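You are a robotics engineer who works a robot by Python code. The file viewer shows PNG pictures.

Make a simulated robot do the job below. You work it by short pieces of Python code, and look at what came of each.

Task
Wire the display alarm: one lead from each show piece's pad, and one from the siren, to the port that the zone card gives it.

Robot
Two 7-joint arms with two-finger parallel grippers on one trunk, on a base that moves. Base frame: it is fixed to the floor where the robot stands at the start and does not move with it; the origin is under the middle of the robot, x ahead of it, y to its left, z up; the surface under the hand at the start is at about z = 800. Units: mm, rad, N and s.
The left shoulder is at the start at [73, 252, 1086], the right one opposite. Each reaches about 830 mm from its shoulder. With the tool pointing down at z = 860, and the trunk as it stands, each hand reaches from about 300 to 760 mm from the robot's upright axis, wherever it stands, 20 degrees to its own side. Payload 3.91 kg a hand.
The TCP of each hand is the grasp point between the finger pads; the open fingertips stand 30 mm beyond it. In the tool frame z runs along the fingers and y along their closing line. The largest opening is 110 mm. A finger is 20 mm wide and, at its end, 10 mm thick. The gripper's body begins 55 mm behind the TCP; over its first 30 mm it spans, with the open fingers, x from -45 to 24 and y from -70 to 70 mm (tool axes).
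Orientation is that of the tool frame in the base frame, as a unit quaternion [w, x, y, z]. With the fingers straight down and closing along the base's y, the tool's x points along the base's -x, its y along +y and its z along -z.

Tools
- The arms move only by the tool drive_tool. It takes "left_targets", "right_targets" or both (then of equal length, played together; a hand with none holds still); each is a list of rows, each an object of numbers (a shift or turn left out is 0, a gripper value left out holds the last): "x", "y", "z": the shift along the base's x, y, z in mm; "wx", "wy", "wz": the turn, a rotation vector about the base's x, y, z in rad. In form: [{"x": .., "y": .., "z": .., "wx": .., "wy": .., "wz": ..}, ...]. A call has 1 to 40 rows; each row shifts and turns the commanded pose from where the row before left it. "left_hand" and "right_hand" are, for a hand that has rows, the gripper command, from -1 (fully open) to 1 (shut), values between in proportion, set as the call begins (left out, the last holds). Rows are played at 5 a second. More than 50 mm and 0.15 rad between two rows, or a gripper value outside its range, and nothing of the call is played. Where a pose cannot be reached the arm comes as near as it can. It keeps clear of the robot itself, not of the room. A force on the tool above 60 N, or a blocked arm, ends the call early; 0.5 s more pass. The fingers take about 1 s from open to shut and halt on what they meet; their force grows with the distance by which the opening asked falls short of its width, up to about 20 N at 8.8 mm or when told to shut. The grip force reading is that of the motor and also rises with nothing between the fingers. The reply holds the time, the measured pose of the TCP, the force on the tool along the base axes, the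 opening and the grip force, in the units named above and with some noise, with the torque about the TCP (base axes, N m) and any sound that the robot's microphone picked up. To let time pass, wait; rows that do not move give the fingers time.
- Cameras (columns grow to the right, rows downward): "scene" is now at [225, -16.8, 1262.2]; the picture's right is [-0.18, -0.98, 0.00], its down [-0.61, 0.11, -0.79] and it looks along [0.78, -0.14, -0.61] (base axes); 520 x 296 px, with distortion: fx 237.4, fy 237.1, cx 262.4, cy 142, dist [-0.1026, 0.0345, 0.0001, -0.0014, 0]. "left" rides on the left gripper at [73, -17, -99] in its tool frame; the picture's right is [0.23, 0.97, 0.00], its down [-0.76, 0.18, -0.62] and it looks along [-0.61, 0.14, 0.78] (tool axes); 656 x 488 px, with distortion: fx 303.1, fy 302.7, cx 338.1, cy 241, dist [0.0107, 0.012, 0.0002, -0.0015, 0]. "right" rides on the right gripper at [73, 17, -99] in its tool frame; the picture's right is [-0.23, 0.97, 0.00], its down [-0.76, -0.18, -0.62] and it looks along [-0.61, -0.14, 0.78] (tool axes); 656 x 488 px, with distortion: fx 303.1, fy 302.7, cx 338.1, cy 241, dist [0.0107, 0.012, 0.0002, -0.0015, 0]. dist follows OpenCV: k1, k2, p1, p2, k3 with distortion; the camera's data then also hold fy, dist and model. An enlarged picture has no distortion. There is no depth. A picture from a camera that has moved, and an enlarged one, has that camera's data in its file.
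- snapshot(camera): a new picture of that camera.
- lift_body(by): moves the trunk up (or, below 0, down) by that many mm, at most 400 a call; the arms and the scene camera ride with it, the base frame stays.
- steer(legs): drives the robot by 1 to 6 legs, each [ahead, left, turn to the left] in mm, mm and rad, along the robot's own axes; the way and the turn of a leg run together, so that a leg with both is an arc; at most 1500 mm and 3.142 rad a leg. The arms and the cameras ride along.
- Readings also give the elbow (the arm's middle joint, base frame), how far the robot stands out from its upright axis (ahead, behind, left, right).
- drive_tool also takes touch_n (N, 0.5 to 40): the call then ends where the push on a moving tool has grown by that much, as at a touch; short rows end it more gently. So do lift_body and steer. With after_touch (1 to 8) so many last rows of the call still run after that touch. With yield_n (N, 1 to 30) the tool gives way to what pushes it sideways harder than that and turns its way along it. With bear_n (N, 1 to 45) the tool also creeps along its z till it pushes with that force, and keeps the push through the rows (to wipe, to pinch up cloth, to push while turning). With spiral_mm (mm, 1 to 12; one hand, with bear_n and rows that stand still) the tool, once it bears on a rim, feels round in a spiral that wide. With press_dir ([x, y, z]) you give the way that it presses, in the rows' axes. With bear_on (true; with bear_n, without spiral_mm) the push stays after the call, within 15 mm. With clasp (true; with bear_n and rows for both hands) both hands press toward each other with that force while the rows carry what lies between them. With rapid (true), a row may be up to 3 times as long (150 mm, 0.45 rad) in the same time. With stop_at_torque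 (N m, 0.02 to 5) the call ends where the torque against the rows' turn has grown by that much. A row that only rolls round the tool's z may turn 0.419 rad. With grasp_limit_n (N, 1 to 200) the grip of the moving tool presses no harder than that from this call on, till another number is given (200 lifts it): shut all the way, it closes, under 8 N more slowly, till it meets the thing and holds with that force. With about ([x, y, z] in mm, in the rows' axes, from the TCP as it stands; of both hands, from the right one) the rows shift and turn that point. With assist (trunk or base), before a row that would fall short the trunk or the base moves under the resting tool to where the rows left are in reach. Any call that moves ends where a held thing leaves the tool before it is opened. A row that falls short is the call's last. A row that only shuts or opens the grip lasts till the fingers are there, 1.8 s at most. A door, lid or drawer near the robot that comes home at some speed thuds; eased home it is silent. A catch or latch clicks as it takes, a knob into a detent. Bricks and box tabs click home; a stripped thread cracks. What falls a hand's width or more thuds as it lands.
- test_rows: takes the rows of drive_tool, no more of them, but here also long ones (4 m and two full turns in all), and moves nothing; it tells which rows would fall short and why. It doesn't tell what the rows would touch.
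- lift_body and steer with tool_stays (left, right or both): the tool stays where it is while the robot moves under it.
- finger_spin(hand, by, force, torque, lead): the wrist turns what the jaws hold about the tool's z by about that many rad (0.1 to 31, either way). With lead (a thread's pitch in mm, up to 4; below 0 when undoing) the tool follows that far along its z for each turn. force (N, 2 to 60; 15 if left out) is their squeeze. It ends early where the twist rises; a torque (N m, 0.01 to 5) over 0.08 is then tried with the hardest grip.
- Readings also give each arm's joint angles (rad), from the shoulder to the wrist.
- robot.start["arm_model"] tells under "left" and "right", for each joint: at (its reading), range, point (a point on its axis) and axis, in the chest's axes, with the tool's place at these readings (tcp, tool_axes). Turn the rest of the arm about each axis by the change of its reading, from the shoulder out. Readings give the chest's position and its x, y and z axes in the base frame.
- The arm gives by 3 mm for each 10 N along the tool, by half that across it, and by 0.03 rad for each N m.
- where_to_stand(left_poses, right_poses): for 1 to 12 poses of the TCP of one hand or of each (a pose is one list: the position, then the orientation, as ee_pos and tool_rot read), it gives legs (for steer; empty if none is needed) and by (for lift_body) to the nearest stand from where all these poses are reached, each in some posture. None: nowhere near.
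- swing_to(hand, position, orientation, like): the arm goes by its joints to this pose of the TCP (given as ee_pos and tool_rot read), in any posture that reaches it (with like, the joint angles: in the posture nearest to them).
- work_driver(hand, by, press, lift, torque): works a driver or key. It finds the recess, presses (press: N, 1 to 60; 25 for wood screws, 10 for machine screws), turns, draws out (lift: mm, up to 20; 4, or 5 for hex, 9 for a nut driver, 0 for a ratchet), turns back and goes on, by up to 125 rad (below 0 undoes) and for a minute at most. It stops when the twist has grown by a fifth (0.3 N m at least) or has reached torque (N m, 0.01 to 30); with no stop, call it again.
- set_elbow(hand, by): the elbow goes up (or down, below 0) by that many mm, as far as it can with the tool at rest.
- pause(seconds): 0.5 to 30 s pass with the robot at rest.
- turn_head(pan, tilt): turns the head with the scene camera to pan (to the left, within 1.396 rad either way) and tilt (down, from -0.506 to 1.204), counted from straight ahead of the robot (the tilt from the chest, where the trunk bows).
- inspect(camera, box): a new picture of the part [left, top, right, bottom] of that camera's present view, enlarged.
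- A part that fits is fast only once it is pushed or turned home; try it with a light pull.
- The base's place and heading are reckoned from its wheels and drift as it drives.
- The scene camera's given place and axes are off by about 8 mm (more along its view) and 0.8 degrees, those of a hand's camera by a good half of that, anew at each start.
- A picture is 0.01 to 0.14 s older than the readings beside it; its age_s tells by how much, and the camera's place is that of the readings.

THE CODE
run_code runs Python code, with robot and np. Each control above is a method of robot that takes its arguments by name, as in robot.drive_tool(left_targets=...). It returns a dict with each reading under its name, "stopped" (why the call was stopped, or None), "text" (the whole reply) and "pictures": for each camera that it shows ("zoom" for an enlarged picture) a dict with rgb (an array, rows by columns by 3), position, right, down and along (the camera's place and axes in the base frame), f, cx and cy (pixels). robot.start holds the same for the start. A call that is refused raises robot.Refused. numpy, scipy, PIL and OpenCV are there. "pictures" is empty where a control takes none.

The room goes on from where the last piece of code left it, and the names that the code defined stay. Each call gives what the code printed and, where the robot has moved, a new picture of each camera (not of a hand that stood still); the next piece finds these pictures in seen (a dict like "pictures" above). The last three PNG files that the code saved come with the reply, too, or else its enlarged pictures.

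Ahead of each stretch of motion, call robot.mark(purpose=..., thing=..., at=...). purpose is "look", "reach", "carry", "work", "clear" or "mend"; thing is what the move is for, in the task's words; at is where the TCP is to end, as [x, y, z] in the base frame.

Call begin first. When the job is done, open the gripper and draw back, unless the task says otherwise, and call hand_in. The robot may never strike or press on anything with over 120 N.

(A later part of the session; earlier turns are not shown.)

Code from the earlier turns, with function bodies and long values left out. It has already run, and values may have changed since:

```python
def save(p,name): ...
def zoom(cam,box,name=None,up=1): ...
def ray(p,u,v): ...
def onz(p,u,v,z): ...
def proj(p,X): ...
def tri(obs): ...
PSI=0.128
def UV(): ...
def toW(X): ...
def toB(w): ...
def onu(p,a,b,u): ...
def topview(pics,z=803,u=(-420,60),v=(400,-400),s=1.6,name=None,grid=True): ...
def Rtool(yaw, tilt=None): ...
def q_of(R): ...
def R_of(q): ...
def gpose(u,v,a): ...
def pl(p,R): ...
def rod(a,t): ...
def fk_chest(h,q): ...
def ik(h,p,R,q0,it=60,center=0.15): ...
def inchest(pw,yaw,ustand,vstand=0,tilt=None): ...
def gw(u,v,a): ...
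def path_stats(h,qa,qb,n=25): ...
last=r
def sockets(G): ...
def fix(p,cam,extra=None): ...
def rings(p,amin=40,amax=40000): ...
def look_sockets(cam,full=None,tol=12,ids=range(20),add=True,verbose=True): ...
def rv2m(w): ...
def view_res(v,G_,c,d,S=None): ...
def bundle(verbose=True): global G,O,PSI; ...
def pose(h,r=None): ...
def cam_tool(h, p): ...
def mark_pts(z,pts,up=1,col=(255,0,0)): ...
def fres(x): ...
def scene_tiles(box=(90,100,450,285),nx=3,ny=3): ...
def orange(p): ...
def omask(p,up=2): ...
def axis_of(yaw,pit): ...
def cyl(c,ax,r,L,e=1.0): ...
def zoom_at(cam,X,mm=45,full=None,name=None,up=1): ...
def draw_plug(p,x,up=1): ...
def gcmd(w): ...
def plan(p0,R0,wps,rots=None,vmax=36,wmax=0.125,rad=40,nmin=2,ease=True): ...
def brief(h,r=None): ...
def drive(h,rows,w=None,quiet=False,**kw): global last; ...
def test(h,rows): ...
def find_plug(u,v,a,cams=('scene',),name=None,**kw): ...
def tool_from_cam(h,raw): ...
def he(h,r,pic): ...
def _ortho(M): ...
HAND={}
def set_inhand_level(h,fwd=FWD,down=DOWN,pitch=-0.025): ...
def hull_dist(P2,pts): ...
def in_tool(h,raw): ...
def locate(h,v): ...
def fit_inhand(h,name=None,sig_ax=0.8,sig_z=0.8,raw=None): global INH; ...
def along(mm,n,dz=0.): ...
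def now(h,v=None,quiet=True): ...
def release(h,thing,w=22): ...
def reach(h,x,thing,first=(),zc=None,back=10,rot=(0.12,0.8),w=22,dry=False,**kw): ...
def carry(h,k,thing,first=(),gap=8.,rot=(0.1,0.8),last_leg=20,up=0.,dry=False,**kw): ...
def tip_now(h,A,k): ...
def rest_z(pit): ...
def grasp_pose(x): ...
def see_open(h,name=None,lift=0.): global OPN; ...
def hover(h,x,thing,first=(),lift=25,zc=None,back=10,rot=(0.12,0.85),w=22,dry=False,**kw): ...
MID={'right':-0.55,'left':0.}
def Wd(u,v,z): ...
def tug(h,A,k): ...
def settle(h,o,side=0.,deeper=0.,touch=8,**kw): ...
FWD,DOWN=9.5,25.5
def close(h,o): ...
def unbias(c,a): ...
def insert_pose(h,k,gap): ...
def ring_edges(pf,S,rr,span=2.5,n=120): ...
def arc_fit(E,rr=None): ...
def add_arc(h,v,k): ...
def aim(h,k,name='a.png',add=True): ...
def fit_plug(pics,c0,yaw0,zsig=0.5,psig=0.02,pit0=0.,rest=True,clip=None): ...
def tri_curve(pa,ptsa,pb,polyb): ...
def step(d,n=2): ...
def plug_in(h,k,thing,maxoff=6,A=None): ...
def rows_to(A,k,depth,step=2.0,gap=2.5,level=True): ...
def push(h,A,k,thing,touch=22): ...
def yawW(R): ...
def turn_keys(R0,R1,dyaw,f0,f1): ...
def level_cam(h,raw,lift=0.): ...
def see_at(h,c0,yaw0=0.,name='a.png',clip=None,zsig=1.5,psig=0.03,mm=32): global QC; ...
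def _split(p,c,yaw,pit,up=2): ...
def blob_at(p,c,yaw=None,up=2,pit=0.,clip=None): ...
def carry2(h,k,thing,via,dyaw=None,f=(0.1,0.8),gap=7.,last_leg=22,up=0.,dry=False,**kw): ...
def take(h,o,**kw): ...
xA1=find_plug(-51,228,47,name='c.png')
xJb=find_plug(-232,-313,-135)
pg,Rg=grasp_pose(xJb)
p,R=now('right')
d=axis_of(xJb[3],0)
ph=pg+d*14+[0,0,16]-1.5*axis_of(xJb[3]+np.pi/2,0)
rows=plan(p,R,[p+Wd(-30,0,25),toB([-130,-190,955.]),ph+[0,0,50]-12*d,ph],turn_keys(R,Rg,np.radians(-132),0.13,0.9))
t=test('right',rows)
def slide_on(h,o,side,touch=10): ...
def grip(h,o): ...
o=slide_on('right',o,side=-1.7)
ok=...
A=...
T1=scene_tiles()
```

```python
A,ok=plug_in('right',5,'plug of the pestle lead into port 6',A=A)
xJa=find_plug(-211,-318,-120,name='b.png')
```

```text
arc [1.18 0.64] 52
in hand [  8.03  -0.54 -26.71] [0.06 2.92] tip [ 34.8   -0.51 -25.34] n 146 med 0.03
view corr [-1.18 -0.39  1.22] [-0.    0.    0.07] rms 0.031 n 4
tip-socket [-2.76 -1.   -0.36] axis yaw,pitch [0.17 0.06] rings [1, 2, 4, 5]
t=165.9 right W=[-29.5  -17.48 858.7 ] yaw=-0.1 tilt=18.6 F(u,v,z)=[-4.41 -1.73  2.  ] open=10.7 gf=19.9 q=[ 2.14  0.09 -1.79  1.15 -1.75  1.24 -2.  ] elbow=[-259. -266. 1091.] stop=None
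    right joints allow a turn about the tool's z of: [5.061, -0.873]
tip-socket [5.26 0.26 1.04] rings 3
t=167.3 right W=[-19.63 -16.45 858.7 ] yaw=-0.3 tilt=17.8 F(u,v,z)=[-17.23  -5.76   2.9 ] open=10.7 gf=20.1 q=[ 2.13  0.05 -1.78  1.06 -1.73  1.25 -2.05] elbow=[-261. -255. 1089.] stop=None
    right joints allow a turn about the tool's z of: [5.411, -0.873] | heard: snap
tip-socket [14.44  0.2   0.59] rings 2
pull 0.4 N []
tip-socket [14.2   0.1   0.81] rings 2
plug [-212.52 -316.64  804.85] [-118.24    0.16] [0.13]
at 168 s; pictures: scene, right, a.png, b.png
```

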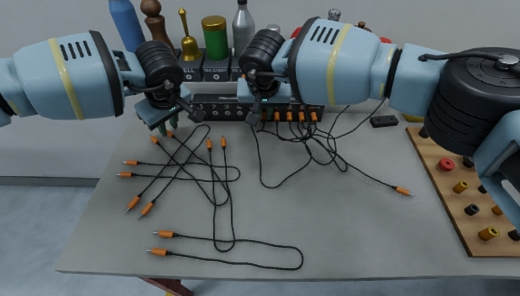

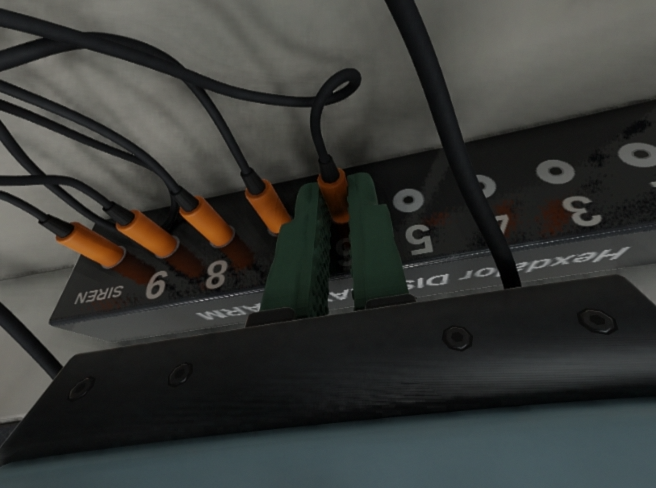

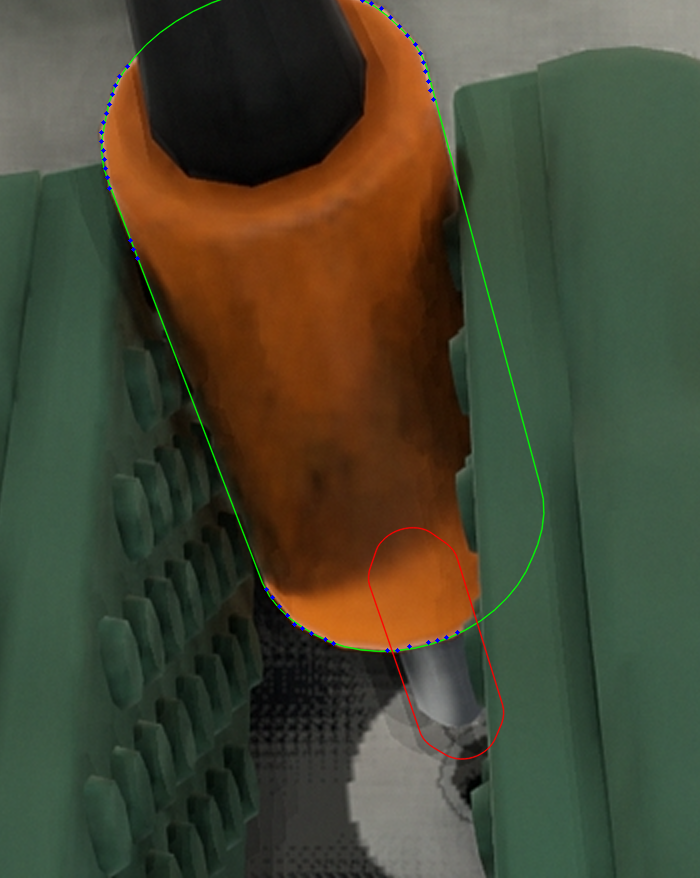

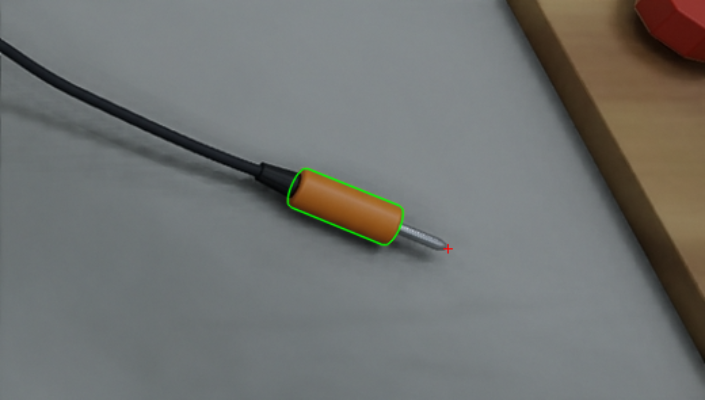

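```python
def go_over(h,x,thing,via,dyaw=None,f=(0.13,0.9),lift=18,fwd=0.,side=0.,w=22,zc=45,back=12,**kw):
    pg,Rg=grasp_pose(x); p,R=now(h); d=axis_of(x[3],0); n=Rg@Rtool(0.).T@np.array([0,0,1.])
    ph=pg+d*fwd+n*lift+side*axis_of(x[3]+np.pi/2,0)
    if dyaw is None: dyaw=(yawW(Rg)-yawW(R)+np.pi)%(2*np.pi)-np.pi
    wps=[p+q[1] if isinstance(q,tuple) else toB(q) for q in via]+[ph+[0,0,zc]-back*d,ph]
    rows=plan(p,R,wps,turn_keys(R,Rg,dyaw,*f),**kw)
    t=robot.test_rows(**{h+'_targets':rows[:40]})['text']
    if 'every row' not in t: print(len(rows),t); return None
    robot.mark(purpose='reach',thing=thing,at=pg.tolist())
    drive(h,rows,w=w); print('aim',toW(ph))
    if last['stopped']: return None
    return see_at(h,[FWD-fwd,-side,-DOWN-lift])
release('right',"plug in port 6",w=19)
o=go_over('right',xJa,'other plug of the pestle lead',[('d',Wd(-22,0,32)),[-135,-70,920.]],w=24)
ok=take('right',o) if o is not None else False
if ok: ok=carry2('right',17,"other plug to the pestle's pad",[('d',Wd(3,5,40)),[-170,-245,915.],[-95,-180,940.]],f=(0.06,0.7),vmax=28,rad=40)
if ok: A=aim('right',17)
```

```text
t=174.2 right W=[-208.47 -308.25  847.  ] yaw=-117.8 tilt=20.1 F(u,v,z)=[ 0.46 -0.35  0.  ] open=23.8 gf=0.1 q=[ 2.21  0.83 -1.91  1.9  -1.59  1.65 -0.01] elbow=[-347. -496. 1106.] stop=None
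    right joints allow a turn about the tool's z of: [2.967, -2.967]
aim [-208.02 -308.27  848.3 ]
plug from the hand [ 11.71   0.05 -42.02] [-0.51  1.6 ] [0.17]
t=175.4 right W=[-209.02 -312.31  831.6 ] yaw=-119.0 tilt=19.9 F(u,v,z)=[-0.35 -0.46  0.9 ] open=23.8 gf=0.2 q=[ 2.18  0.84 -1.92  1.89 -1.62  1.63  0.01] elbow=[-346. -498. 1100.] stop=None
    right joints allow a turn about the tool's z of: [2.967, -2.967]
plug from the hand [  7.1   -0.23 -25.81] [0.71 0.53] [0.2]
NOT CLOSED
at 175 s; pictures: scene, right, a.png
```

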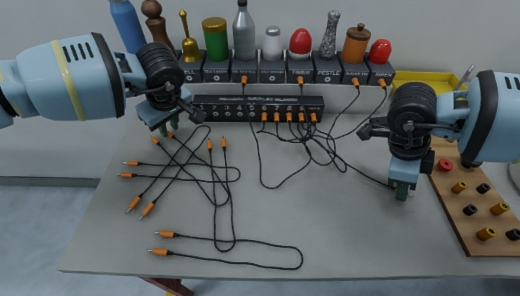

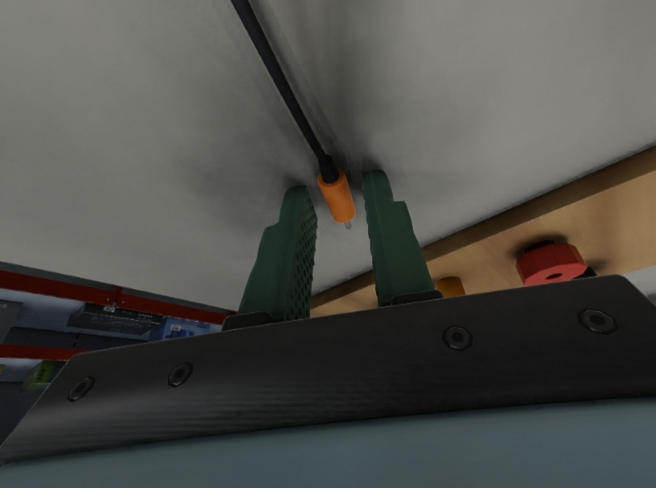

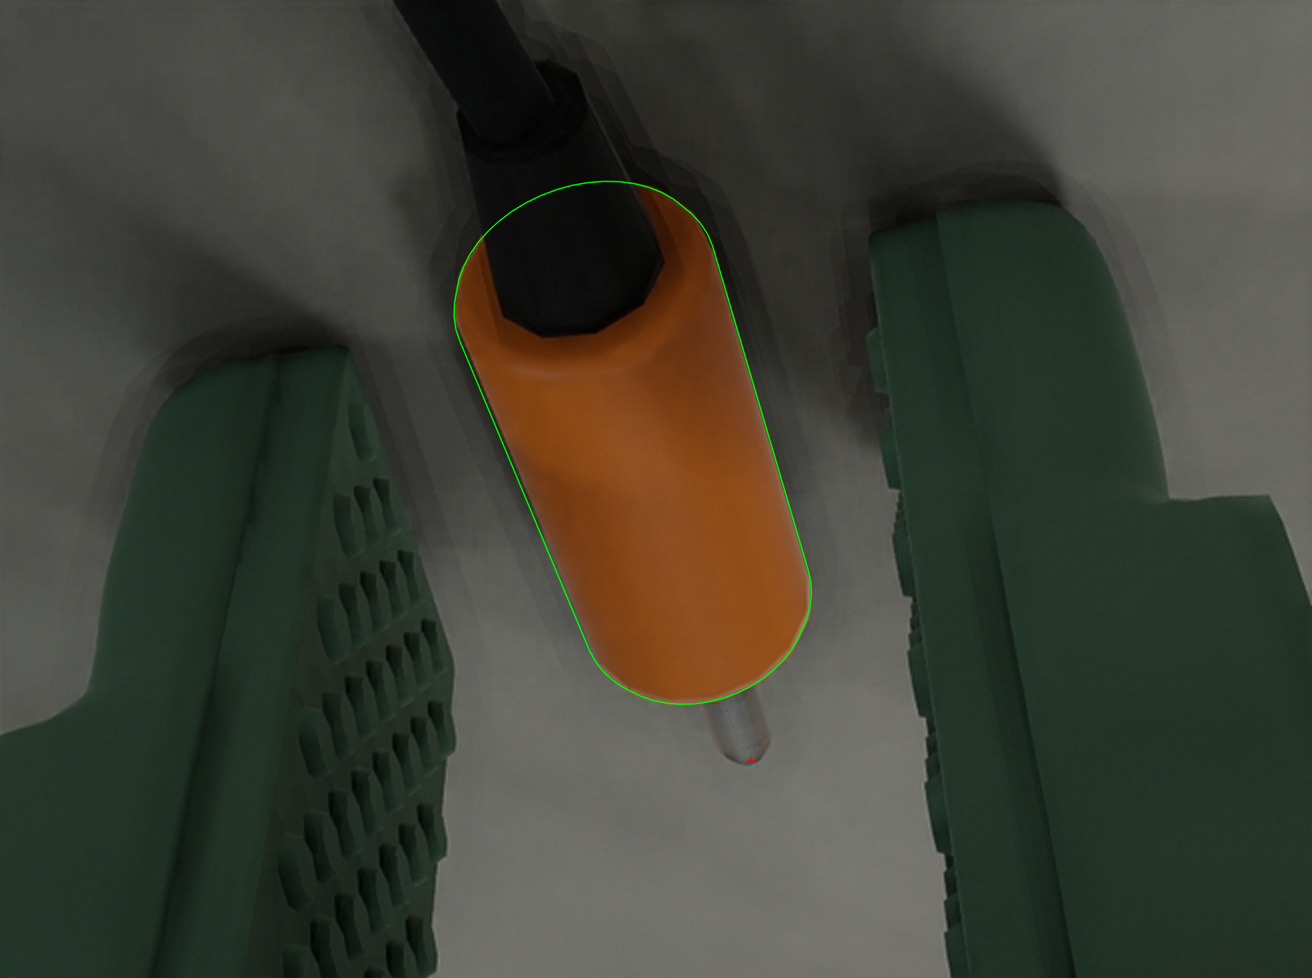

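```python
def nudge(h,o,gain=1.0):
    p,R=pose(h); Lf=R@Rtool(0.).T
    d=Lf@np.array([(o[0][0]-FWD)*gain,0,min(0,o[0][2]+DOWN+0.3)])
    drive(h,step(d,1),quiet=True); return see_at(h,[FWD,MID[h],-DOWN],name='a.png',psig=0.06)
o=see_at('right',[FWD,0,-DOWN],psig=0.06); o=nudge('right',o); ok=grip('right',o)
if ok: ok=carry2('right',17,"other plug to the pestle's pad",[('d',Wd(3,5,40)),[-170,-245,915.],[-95,-180,940.]],f=(0.06,0.7),vmax=28,rad=40)
if ok: A=aim('right',17)
```

```text
plug from the hand [  7.1   -0.23 -25.8 ] [0.7  0.53] [0.2]
plug from the hand [ 10.02  -0.27 -25.73] [0.63 0.41] [0.2]
t=176.8 right W=[-207.94 -309.81  831.2 ] yaw=-119.0 tilt=19.9 F(u,v,z)=[-0.29  0.13 -0.6 ] open=11.1 gf=20.1 q=[ 2.18  0.83 -1.92  1.89 -1.61  1.63  0.01] elbow=[-343. -497. 1098.] stop=None
    right joints allow a turn about the tool's z of: [2.967, -2.967]
in hand [ 10.6   -0.42 -26.41] [1.01 2.96] tip [ 37.36   0.05 -25.03] n 174 med 0.043
t=182.1 right W=[  -7.32 -170.6   940.1 ] yaw=-0.7 tilt=18.5 F(u,v,z)=[ 0.18  0.68 -1.2 ] open=11.1 gf=20.1 q=[ 2.26  0.46 -1.75  1.34 -1.67  1.31 -2.2 ] elbow=[-283. -391. 1137.] stop=None
    right joints allow a turn about the tool's z of: [5.236, -0.698]
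aim [  -5.3  -171.95  940.47]
arc [-1.43 -0.96] 46
in hand [ 10.82  -0.48 -26.62] [0.44 3.26] tip [ 37.58  -0.28 -25.1 ] n 156 med 0.035
view corr [1.47 0.5  0.96] [ 0.02 -0.01  0.12] rms 0.013 n 2
tip-socket [-10.47   3.36  -1.5 ] axis yaw,pitch [-0.31  0.18] rings [15, 17]
at 182 s; pictures: scene, right, b.png, a.png
```

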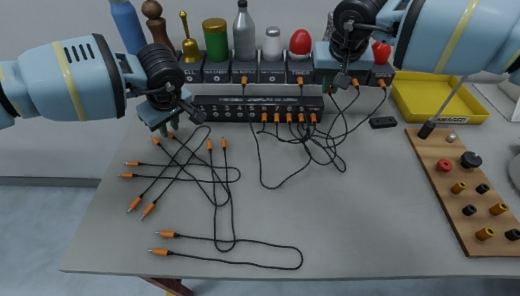

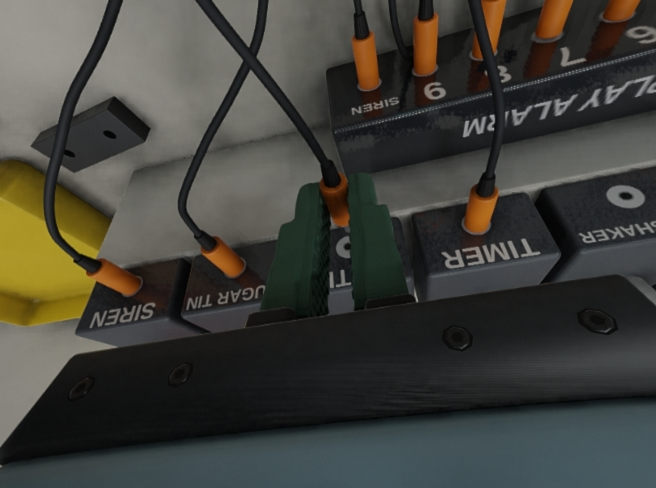

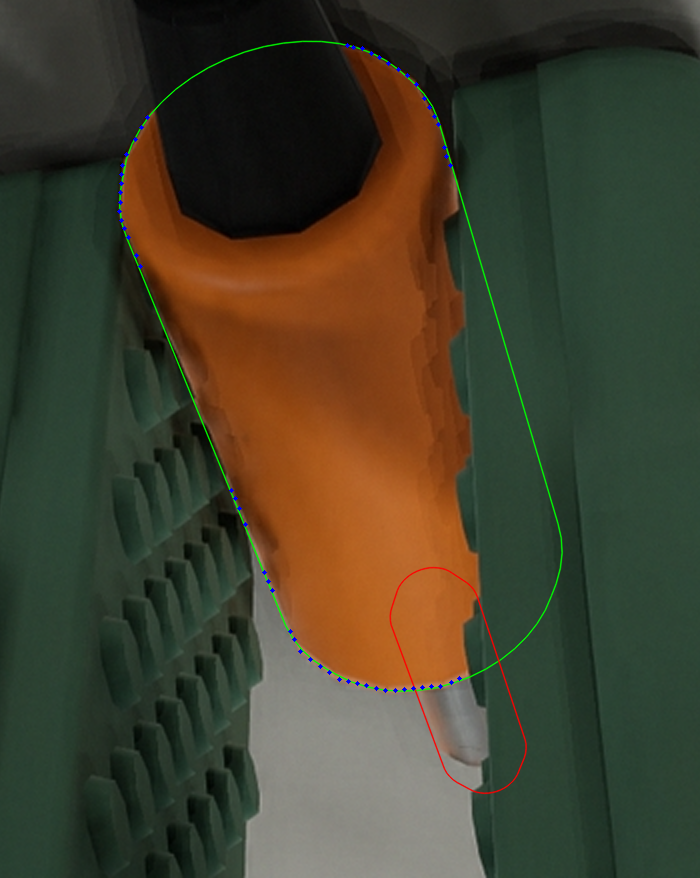

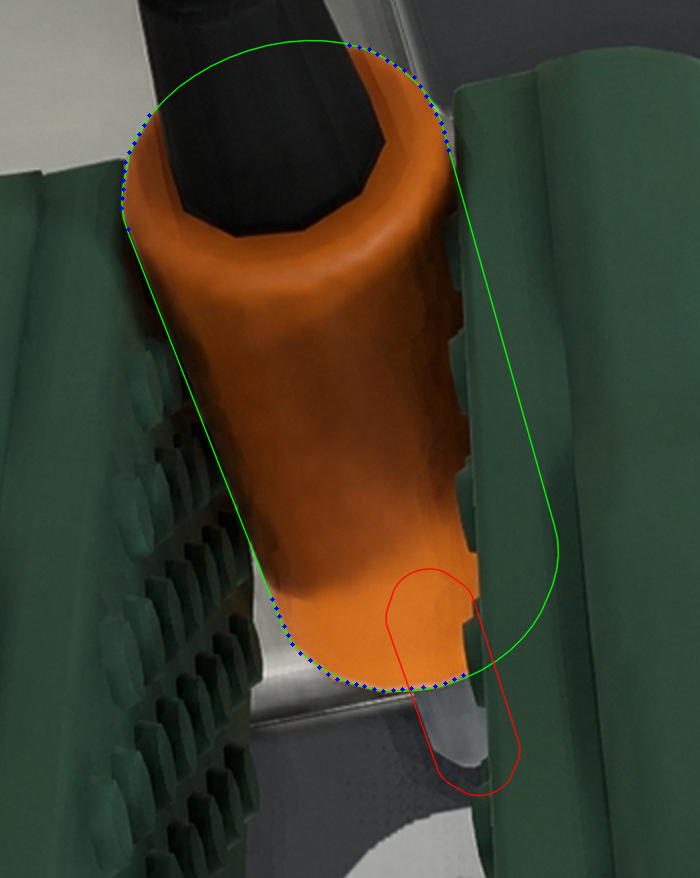

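```python
A,ok=plug_in('right',17,"plug into the pestle's pad",A=A)
T1=scene_tiles(); _=topview(T1,z=803,name='b.png')
```

```text
arc [-0.79  0.51] 43
in hand [ 10.86  -0.54 -26.65] [0.22 3.21] tip [ 37.61  -0.44 -25.15] n 150 med 0.03
view corr [ 0.63 -0.55 -0.8 ] [ 0.   -0.02  0.12] rms 0.012 n 2
tip-socket [-3.03 -0.29  1.19] axis yaw,pitch [0.03 0.17] rings [15, 17]
t=184.5 right W=[  10.15 -174.62  942.6 ] yaw=-0.2 tilt=18.1 F(u,v,z)=[-3.66 -2.21  2.7 ] open=11.1 gf=19.9 q=[ 2.25  0.41 -1.74  1.23 -1.65  1.31 -2.29] elbow=[-278. -378. 1136.] stop=None
    right joints allow a turn about the tool's z of: [5.236, -0.698]
tip-socket [ 7.23 -1.15  1.34] rings 0
t=185.6 right W=[  16.82 -173.44  942.8 ] yaw=-0.1 tilt=17.2 F(u,v,z)=[-17.71  -1.89   1.2 ] open=11.1 gf=20.1 q=[ 2.24  0.38 -1.73  1.15 -1.63  1.32 -2.33] elbow=[-277. -366. 1132.] stop=None
    right joints allow a turn about the tool's z of: [5.236, -0.524] | heard: snap
tip-socket [13.88 -0.55  1.23] rings 0
pull 1.0 N []
tip-socket [14.61 -0.41  0.01] rings 0
at 186 s; pictures: scene, right, a.png, b.png
```

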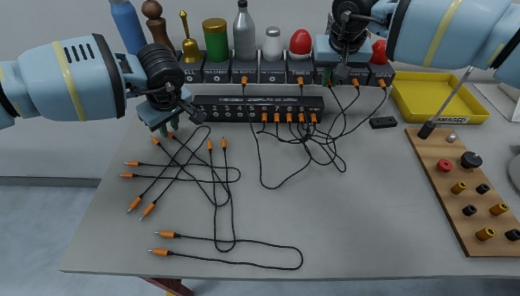

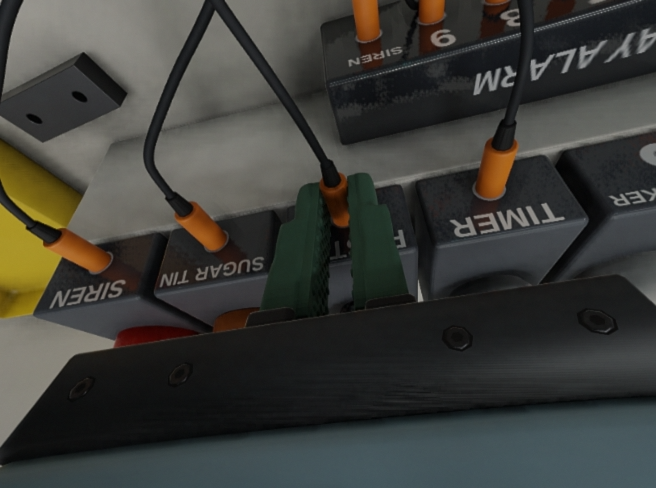

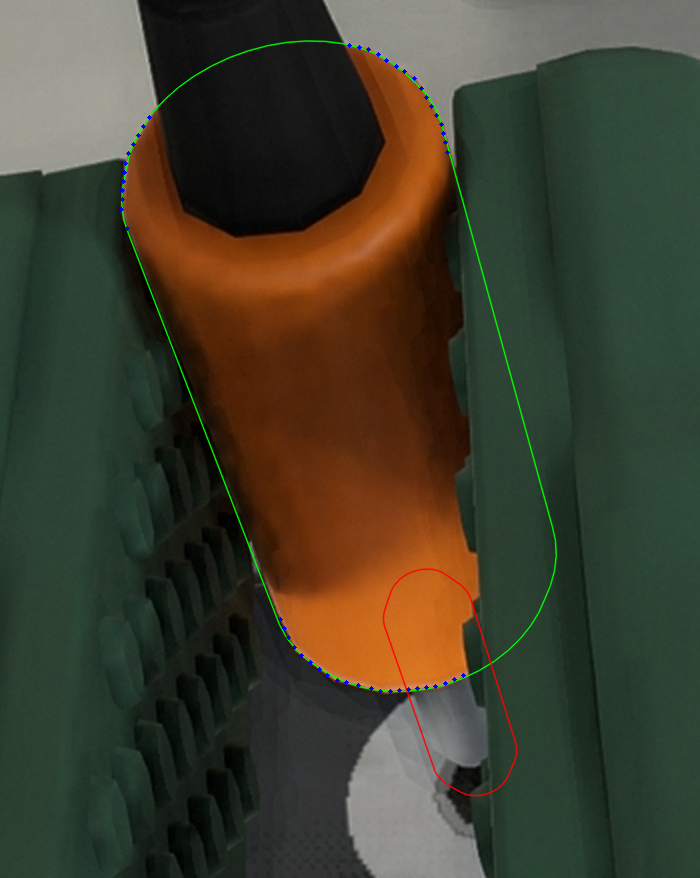

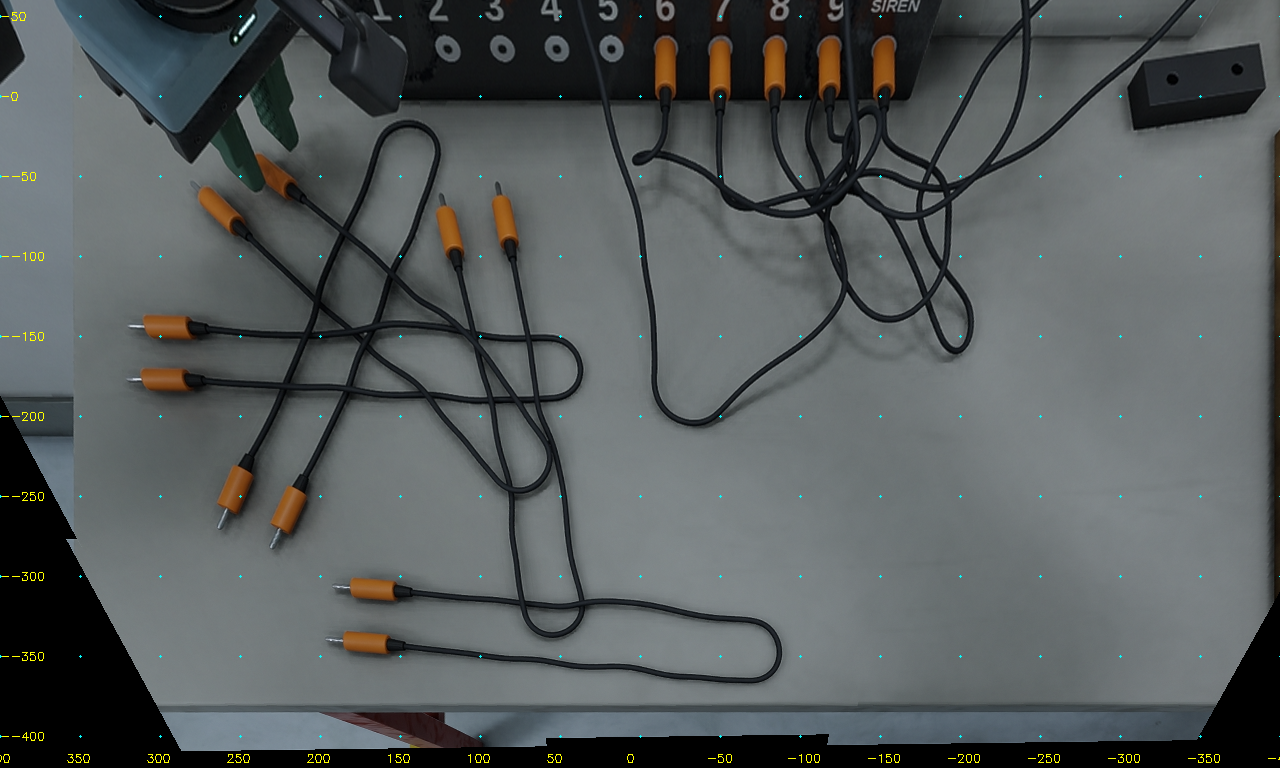

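```python
release('right',"plug in the pestle's pad",w=22)
p,R=now('right'); park=toB([-190,-255,1010.]); Rp=Rtool(np.radians(22)+PSI)
robot.mark(purpose='clear',thing="plug in the pestle's pad",at=park.tolist())
rows=plan(p,R,[p+Wd(-35,0,32),park],[(0.2,R),(0.9,Rp)])
drive('right',rows[:4],quiet=True); drive('right',rows[4:],w=110)
robot.mark(purpose='reach',thing='plug of the pepper mill lead',at=grasp_pose(xA1)[0].tolist())
o=see_at('left',[FWD,2,-DOWN-17]); ok=take('left',o) if o is not None else False
if ok: ok=carry2('left',0,'plug of the pepper mill lead to port 1',[('d',Wd(-6,-6,28)),[-72,160,860.]],f=(0.08,0.7),vmax=22,rad=25,last_leg=18)
if ok: A=aim('left',0)
```

```text
t=190.0 right W=[-190.66 -257.58 1011.6 ] yaw=21.8 tilt=19.6 F(u,v,z)=[ 0.18 -1.13  0.3 ] open=109.9 gf=0.1 q=[ 2.4   1.04 -1.6   2.14 -1.55  1.43 -2.39] elbow=[-403. -543. 1148.] stop=None
    right joints allow a turn about the tool's z of: [5.411, -0.524]
plug from the hand [ 11.29   1.75 -43.03] [ 0.52 -0.23] [0.2]
t=191.1 left W=[-59.61 218.69 830.6 ] yaw=51.1 tilt=19.6 F(u,v,z)=[-0.23 -1.18  3.  ] open=21.8 gf=0.1 q=[ 2.12  0.55 -1.85  1.46 -1.86  1.39 -1.28] elbow=[-310.  384. 1088.] stop=None
    left joints allow a turn about the tool's z of: [1.745, -4.712]
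plug from the hand [  9.77  -0.63 -25.99] [ 0.49 -1.43] [0.23]
t=191.7 left W=[-59.82 219.52 831.4 ] yaw=51.1 tilt=19.5 F(u,v,z)=[-3.45  1.58  4.5 ] open=10.7 gf=19.9 q=[ 2.12  0.55 -1.85  1.47 -1.86  1.39 -1.28] elbow=[-310.  384. 1088.] stop=None
    left joints allow a turn about the tool's z of: [1.745, -4.712]
in hand [ 10.23  -0.21 -26.45] [-1.2  1.9] tip [ 37.01  -0.77 -25.56] n 163 med 0.033
t=194.2 left W=[-44.88 143.65 852.8 ] yaw=1.2 tilt=19.6 F(u,v,z)=[0.52 1.05 0.2 ] open=10.6 gf=19.7 q=[ 2.15  0.52 -1.79  1.52 -1.83  1.19 -2.07] elbow=[-302.  376. 1092.] stop=None
    left joints allow a turn about the tool's z of: [0.873, -5.236]
aim [-45.38 143.99 856.25]
arc [-3.52  1.98] 21
in hand [ 10.61  -0.26 -26.68] [-1.62  3.01] tip [ 37.36  -1.01 -25.27] n 163 med 0.034
view corr [ 3.64 -1.17  0.36] [-0.02 -0.03  0.02] rms 0.007 n 4
tip-socket [-8.05  1.87 -2.38] axis yaw,pitch [-0.49  1.07] rings [1, 2, 3, 4]
at 194 s; pictures: scene, right, left, b.png, a.png
```

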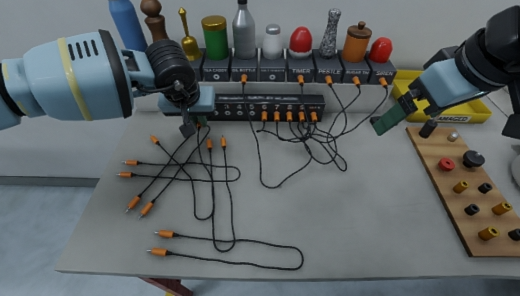

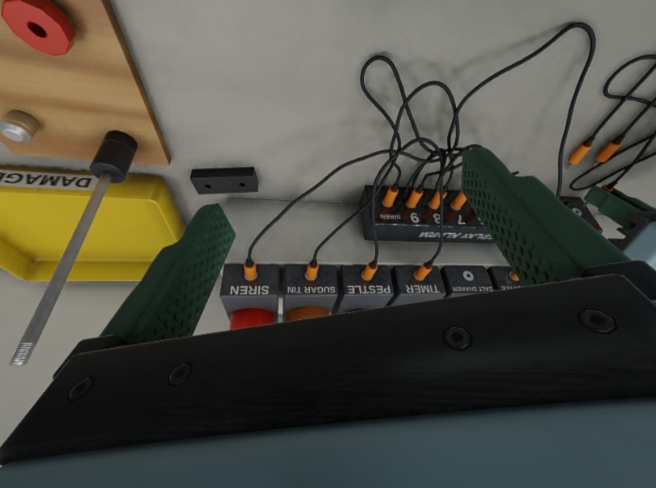

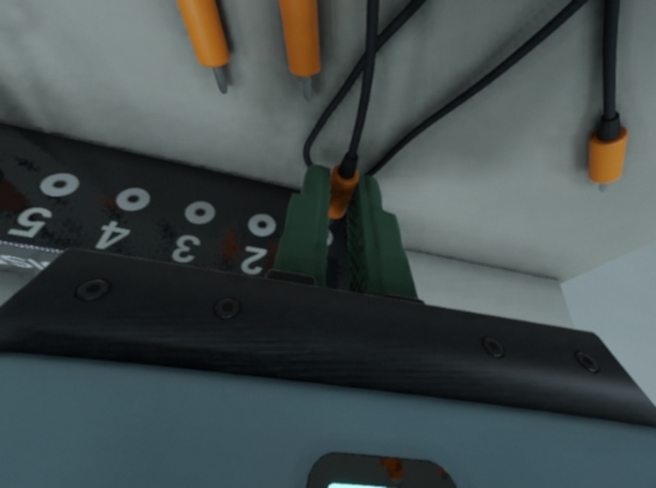

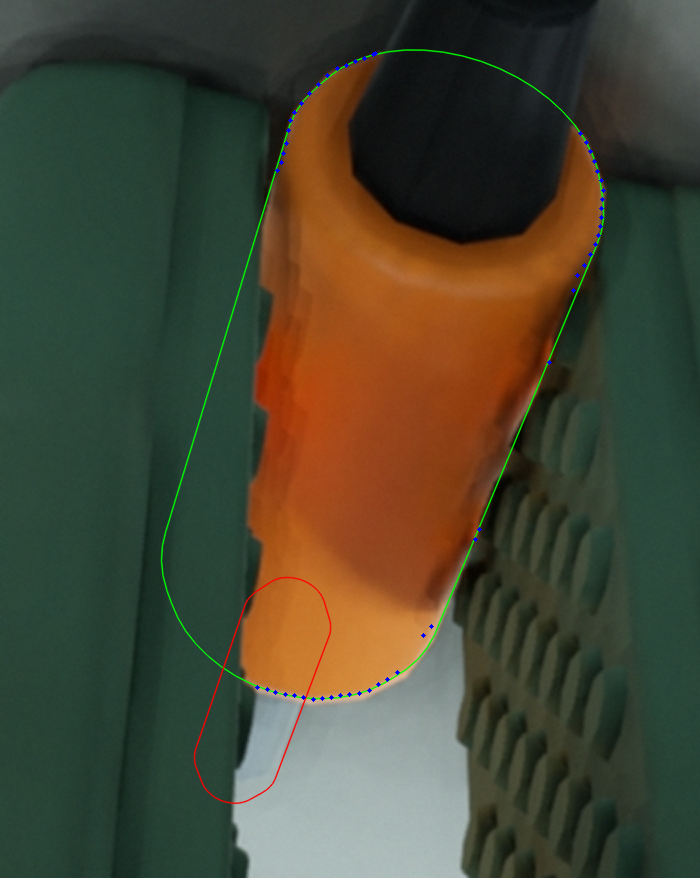

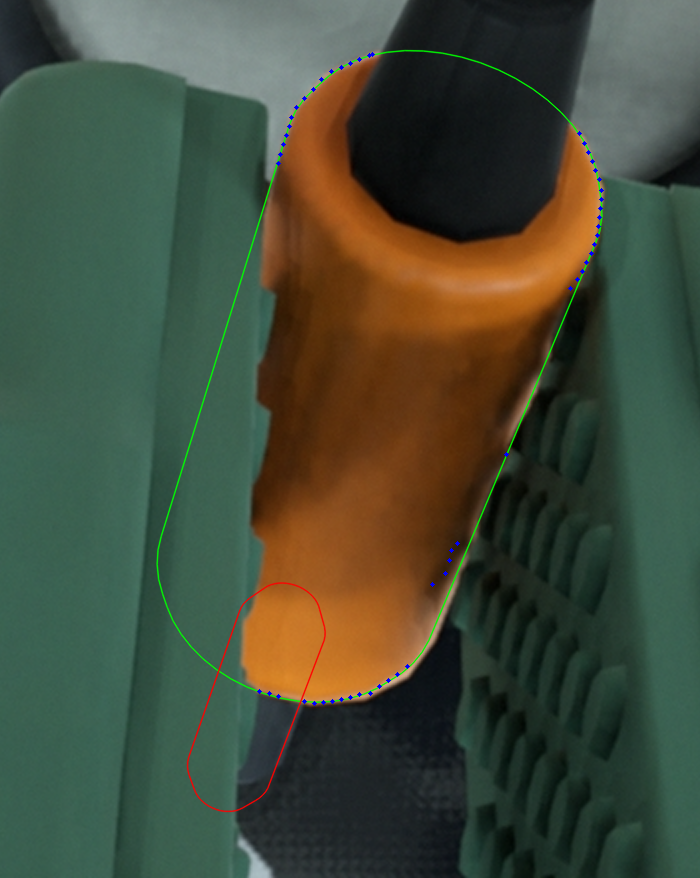

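```python
A,ok=plug_in('left',0,'plug of the pepper mill lead into port 1',A=A)
T1=scene_tiles(); _=topview(T1,z=803,name='b.png')
```

```text
arc [-2.39  3.57] 30
in hand [ 10.5  -0.2 -26.6] [-1.19  2.91] tip [ 37.26  -0.75 -25.24] n 149 med 0.032
view corr [ 2.64 -2.41 -0.69] [-0.01 -0.02 -0.07] rms 0.038 n 5
tip-socket [-3.21  0.97  0.83] axis yaw,pitch [ 0.46 -0.05] rings [1, 2, 3, 4, 0]
t=196.8 left W=[-28.92 141.5  859.3 ] yaw=1.0 tilt=18.4 F(u,v,z)=[-2.78  0.3   0.5 ] open=10.6 gf=20.2 q=[ 2.14  0.48 -1.77  1.42 -1.78  1.21 -2.14] elbow=[-296.  359. 1091.] stop=None
    left joints allow a turn about the tool's z of: [0.873, -5.236]
tip-socket [ 7.25 -0.23  0.86] rings 4
t=198.2 left W=[-21.93 142.85 858.  ] yaw=1.1 tilt=17.6 F(u,v,z)=[-16.4   2.7   2.3] open=10.7 gf=20.4 q=[ 2.14  0.45 -1.77  1.36 -1.76  1.21 -2.18] elbow=[-297.  354. 1090.] stop=None
    left joints allow a turn about the tool's z of: [0.698, -5.236] | heard: snap
tip-socket [14.49 -0.21  0.61] rings 4
pull 3.0 N []
tip-socket [14.47 -0.19  0.72] rings 4
at 199 s; pictures: scene, left, a.png, b.png
```

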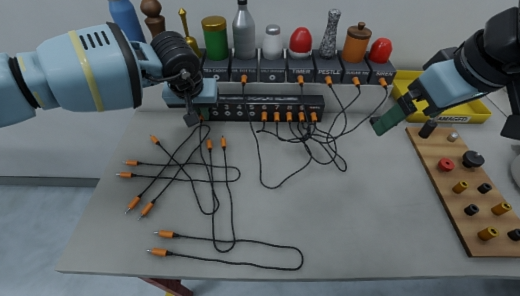

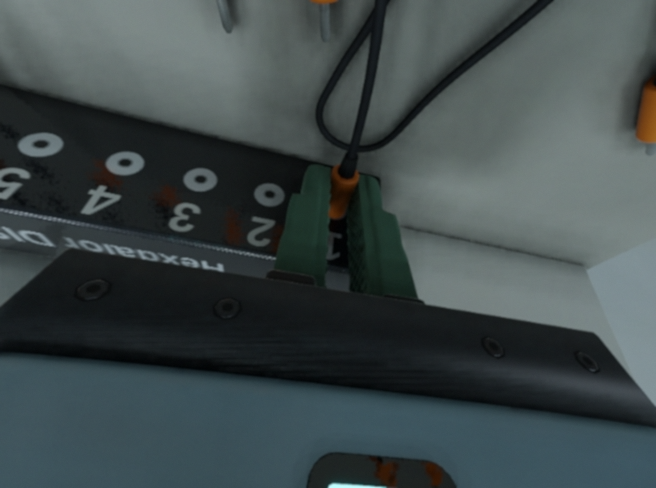

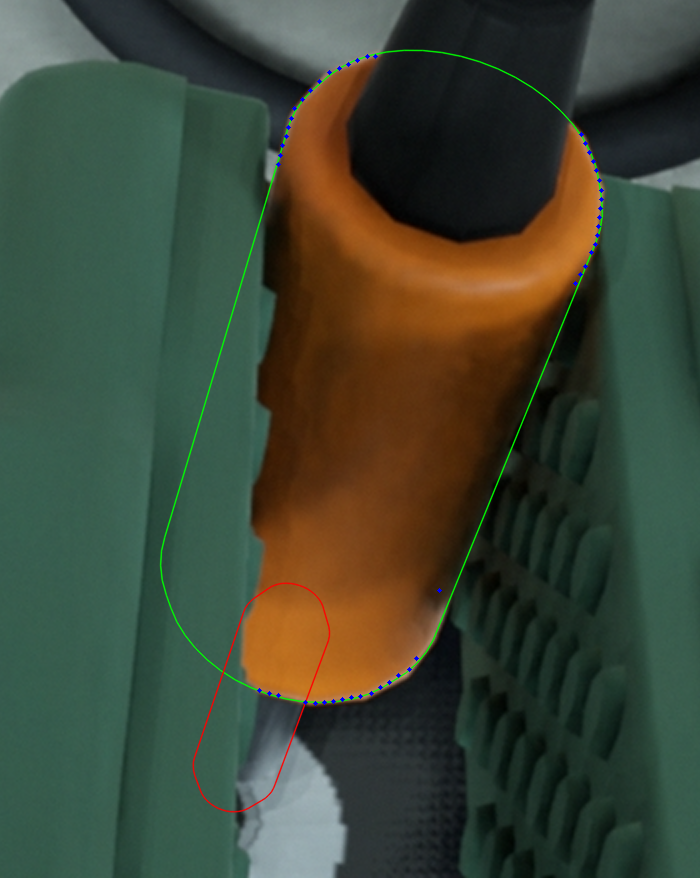

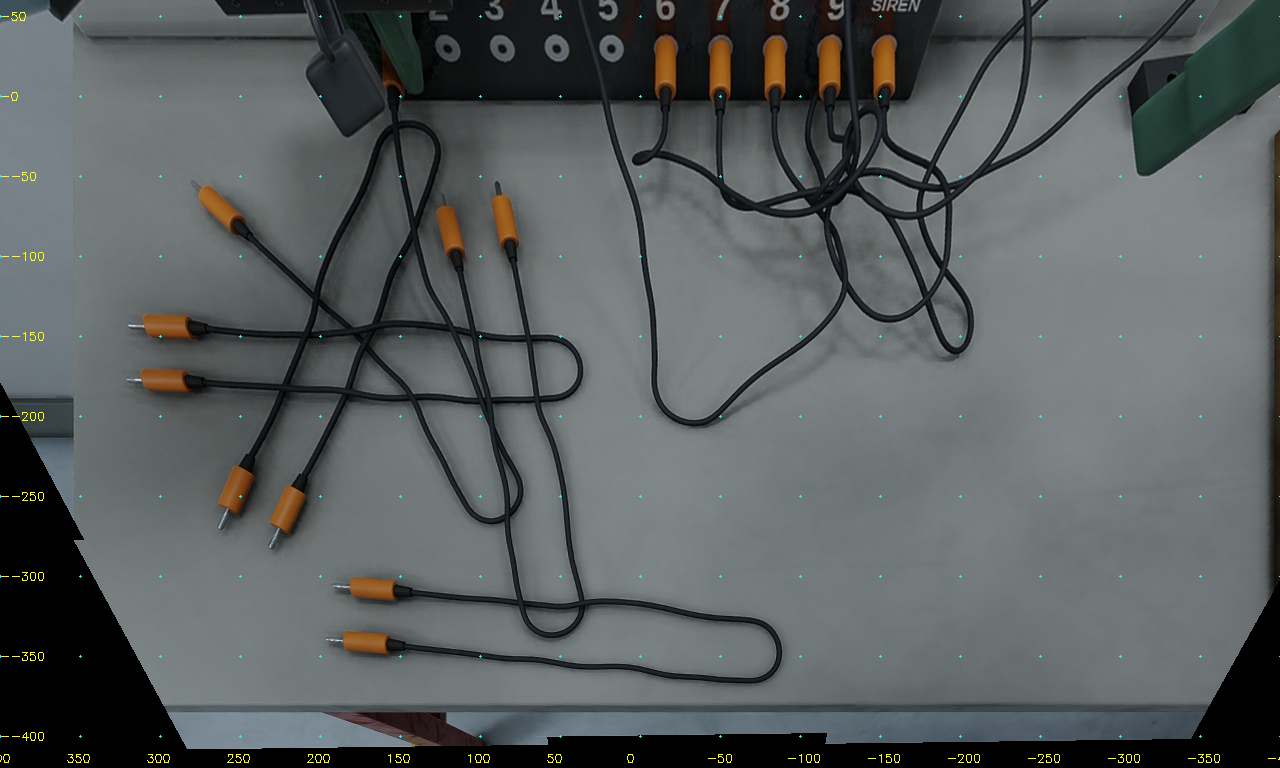

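```python
v=look_sockets('right',add=False,verbose=False); print(v['ids'])
zs=zoom_at('scene',toB([-90,115,805.]),mm=70,name='a.png',up=2)
zr=zoom_at('right',toB([-90,115,805.]),mm=70,name='b.png',up=1.6)
xD1=find_plug(-87,118,12); xD2=find_plug(-80,85,11)
```

```text
[15]
plug [-87.18 118.08 804.73] [13.65 -0.89] [0.29]
plug [-80.86  83.99 804.79] [11.82  0.26] [0.24]
at 199 s; pictures: a.png, b.png
```

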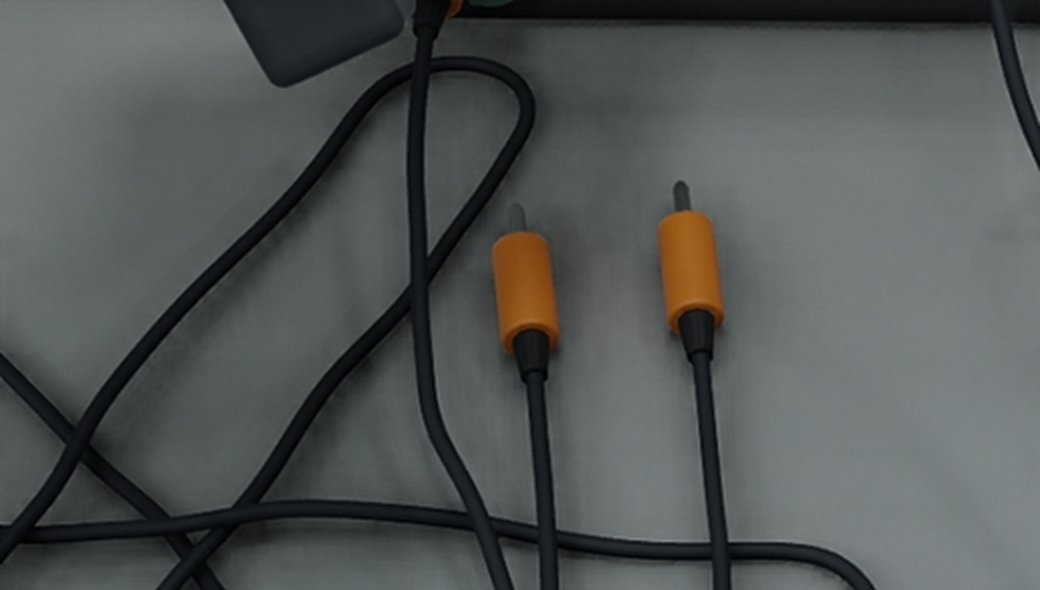

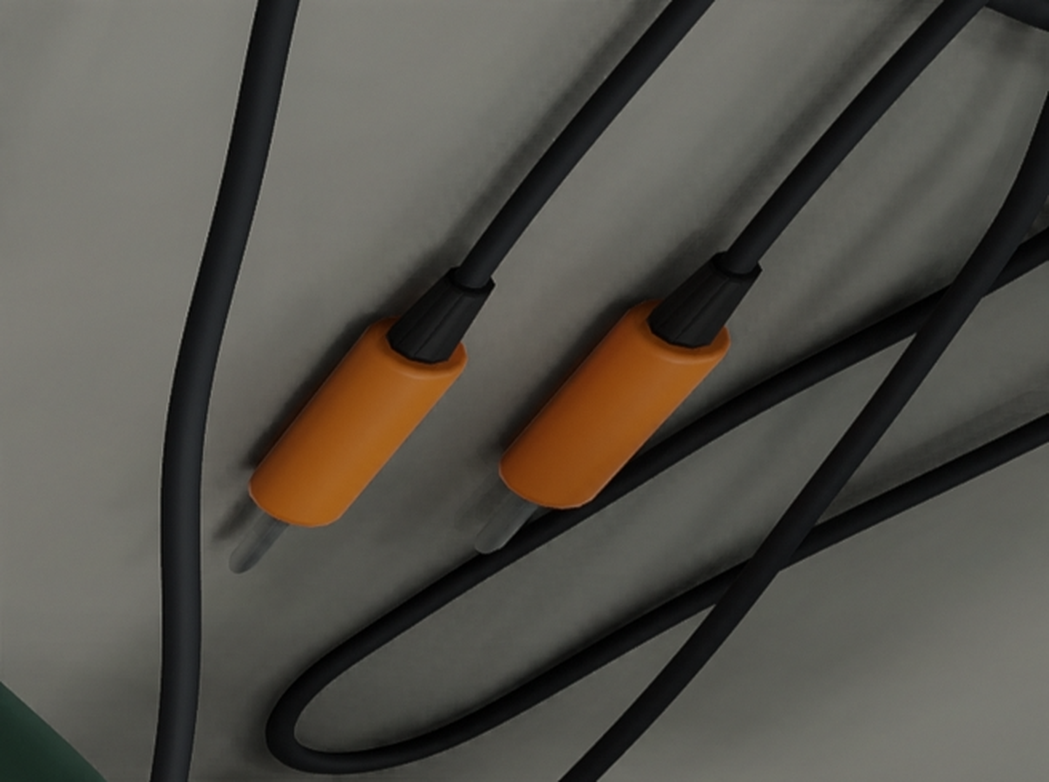

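```python
release('left',"plug in port 1",w=19)
o=go_over('left',xD1,'plug of the bell lead',[('d',Wd(-20,0,28))],w=18.5,side=-1,lift=24,zc=22,back=3,rad=20,vmax=26,f=(0.2,0.9))
if o is not None:
    settle('left',o,side=-1); o=see_at('left',[FWD,1,-DOWN],psig=0.06); ok=grip('left',o)
```

```text
t=201.7 left W=[-96.44 112.77 853.7 ] yaw=13.5 tilt=19.6 F(u,v,z)=[0.44 0.35 0.  ] open=18.9 gf=0.0 q=[ 2.17  0.48 -1.81  1.7  -1.89  1.31 -1.64] elbow=[-300.  364. 1099.] stop=None
    left joints allow a turn about the tool's z of: [1.396, -5.236]
aim [-96.18 114.87 854.3 ]
plug from the hand [ 10.15   1.49 -49.28] [-0.03  0.54] [0.17]
t=203.5 left W=[-96.38 114.27 831.2 ] yaw=12.8 tilt=19.7 F(u,v,z)=[0.61 0.03 1.4 ] open=18.9 gf=0.1 q=[ 2.13  0.48 -1.83  1.68 -1.93  1.28 -1.64] elbow=[-301.  364. 1087.] stop=stopped in row 3 (left hand): the force on the tool changed by as much as was asked; the commanded pose now lies on the row's line, as far along as the tool got
    left joints allow a turn about the tool's z of: [1.396, -5.236] | stopped in row 3 (left hand): the force on the tool changed by as much as was asked; the commanded pose now lies on the row's line, as far along as the tool got
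plug from the hand [  8.22   0.88 -25.86] [ 0.63 -0.31] [0.21]
t=204.1 left W=[-94.57 112.36 832.4 ] yaw=12.8 tilt=19.7 F(u,v,z)=[ 0.21 -0.83  0.4 ] open=10.8 gf=19.8 q=[ 2.13  0.48 -1.83  1.68 -1.93  1.28 -1.64] elbow=[-298.  360. 1088.] stop=None
    left joints allow a turn about the tool's z of: [1.396, -5.236]
in hand [  8.35  -0.37 -25.98] [-1.03  0.47] tip [ 35.15  -0.85 -25.76] n 156 med 0.034
at 204 s; pictures: scene, left, a.png, b.png
```

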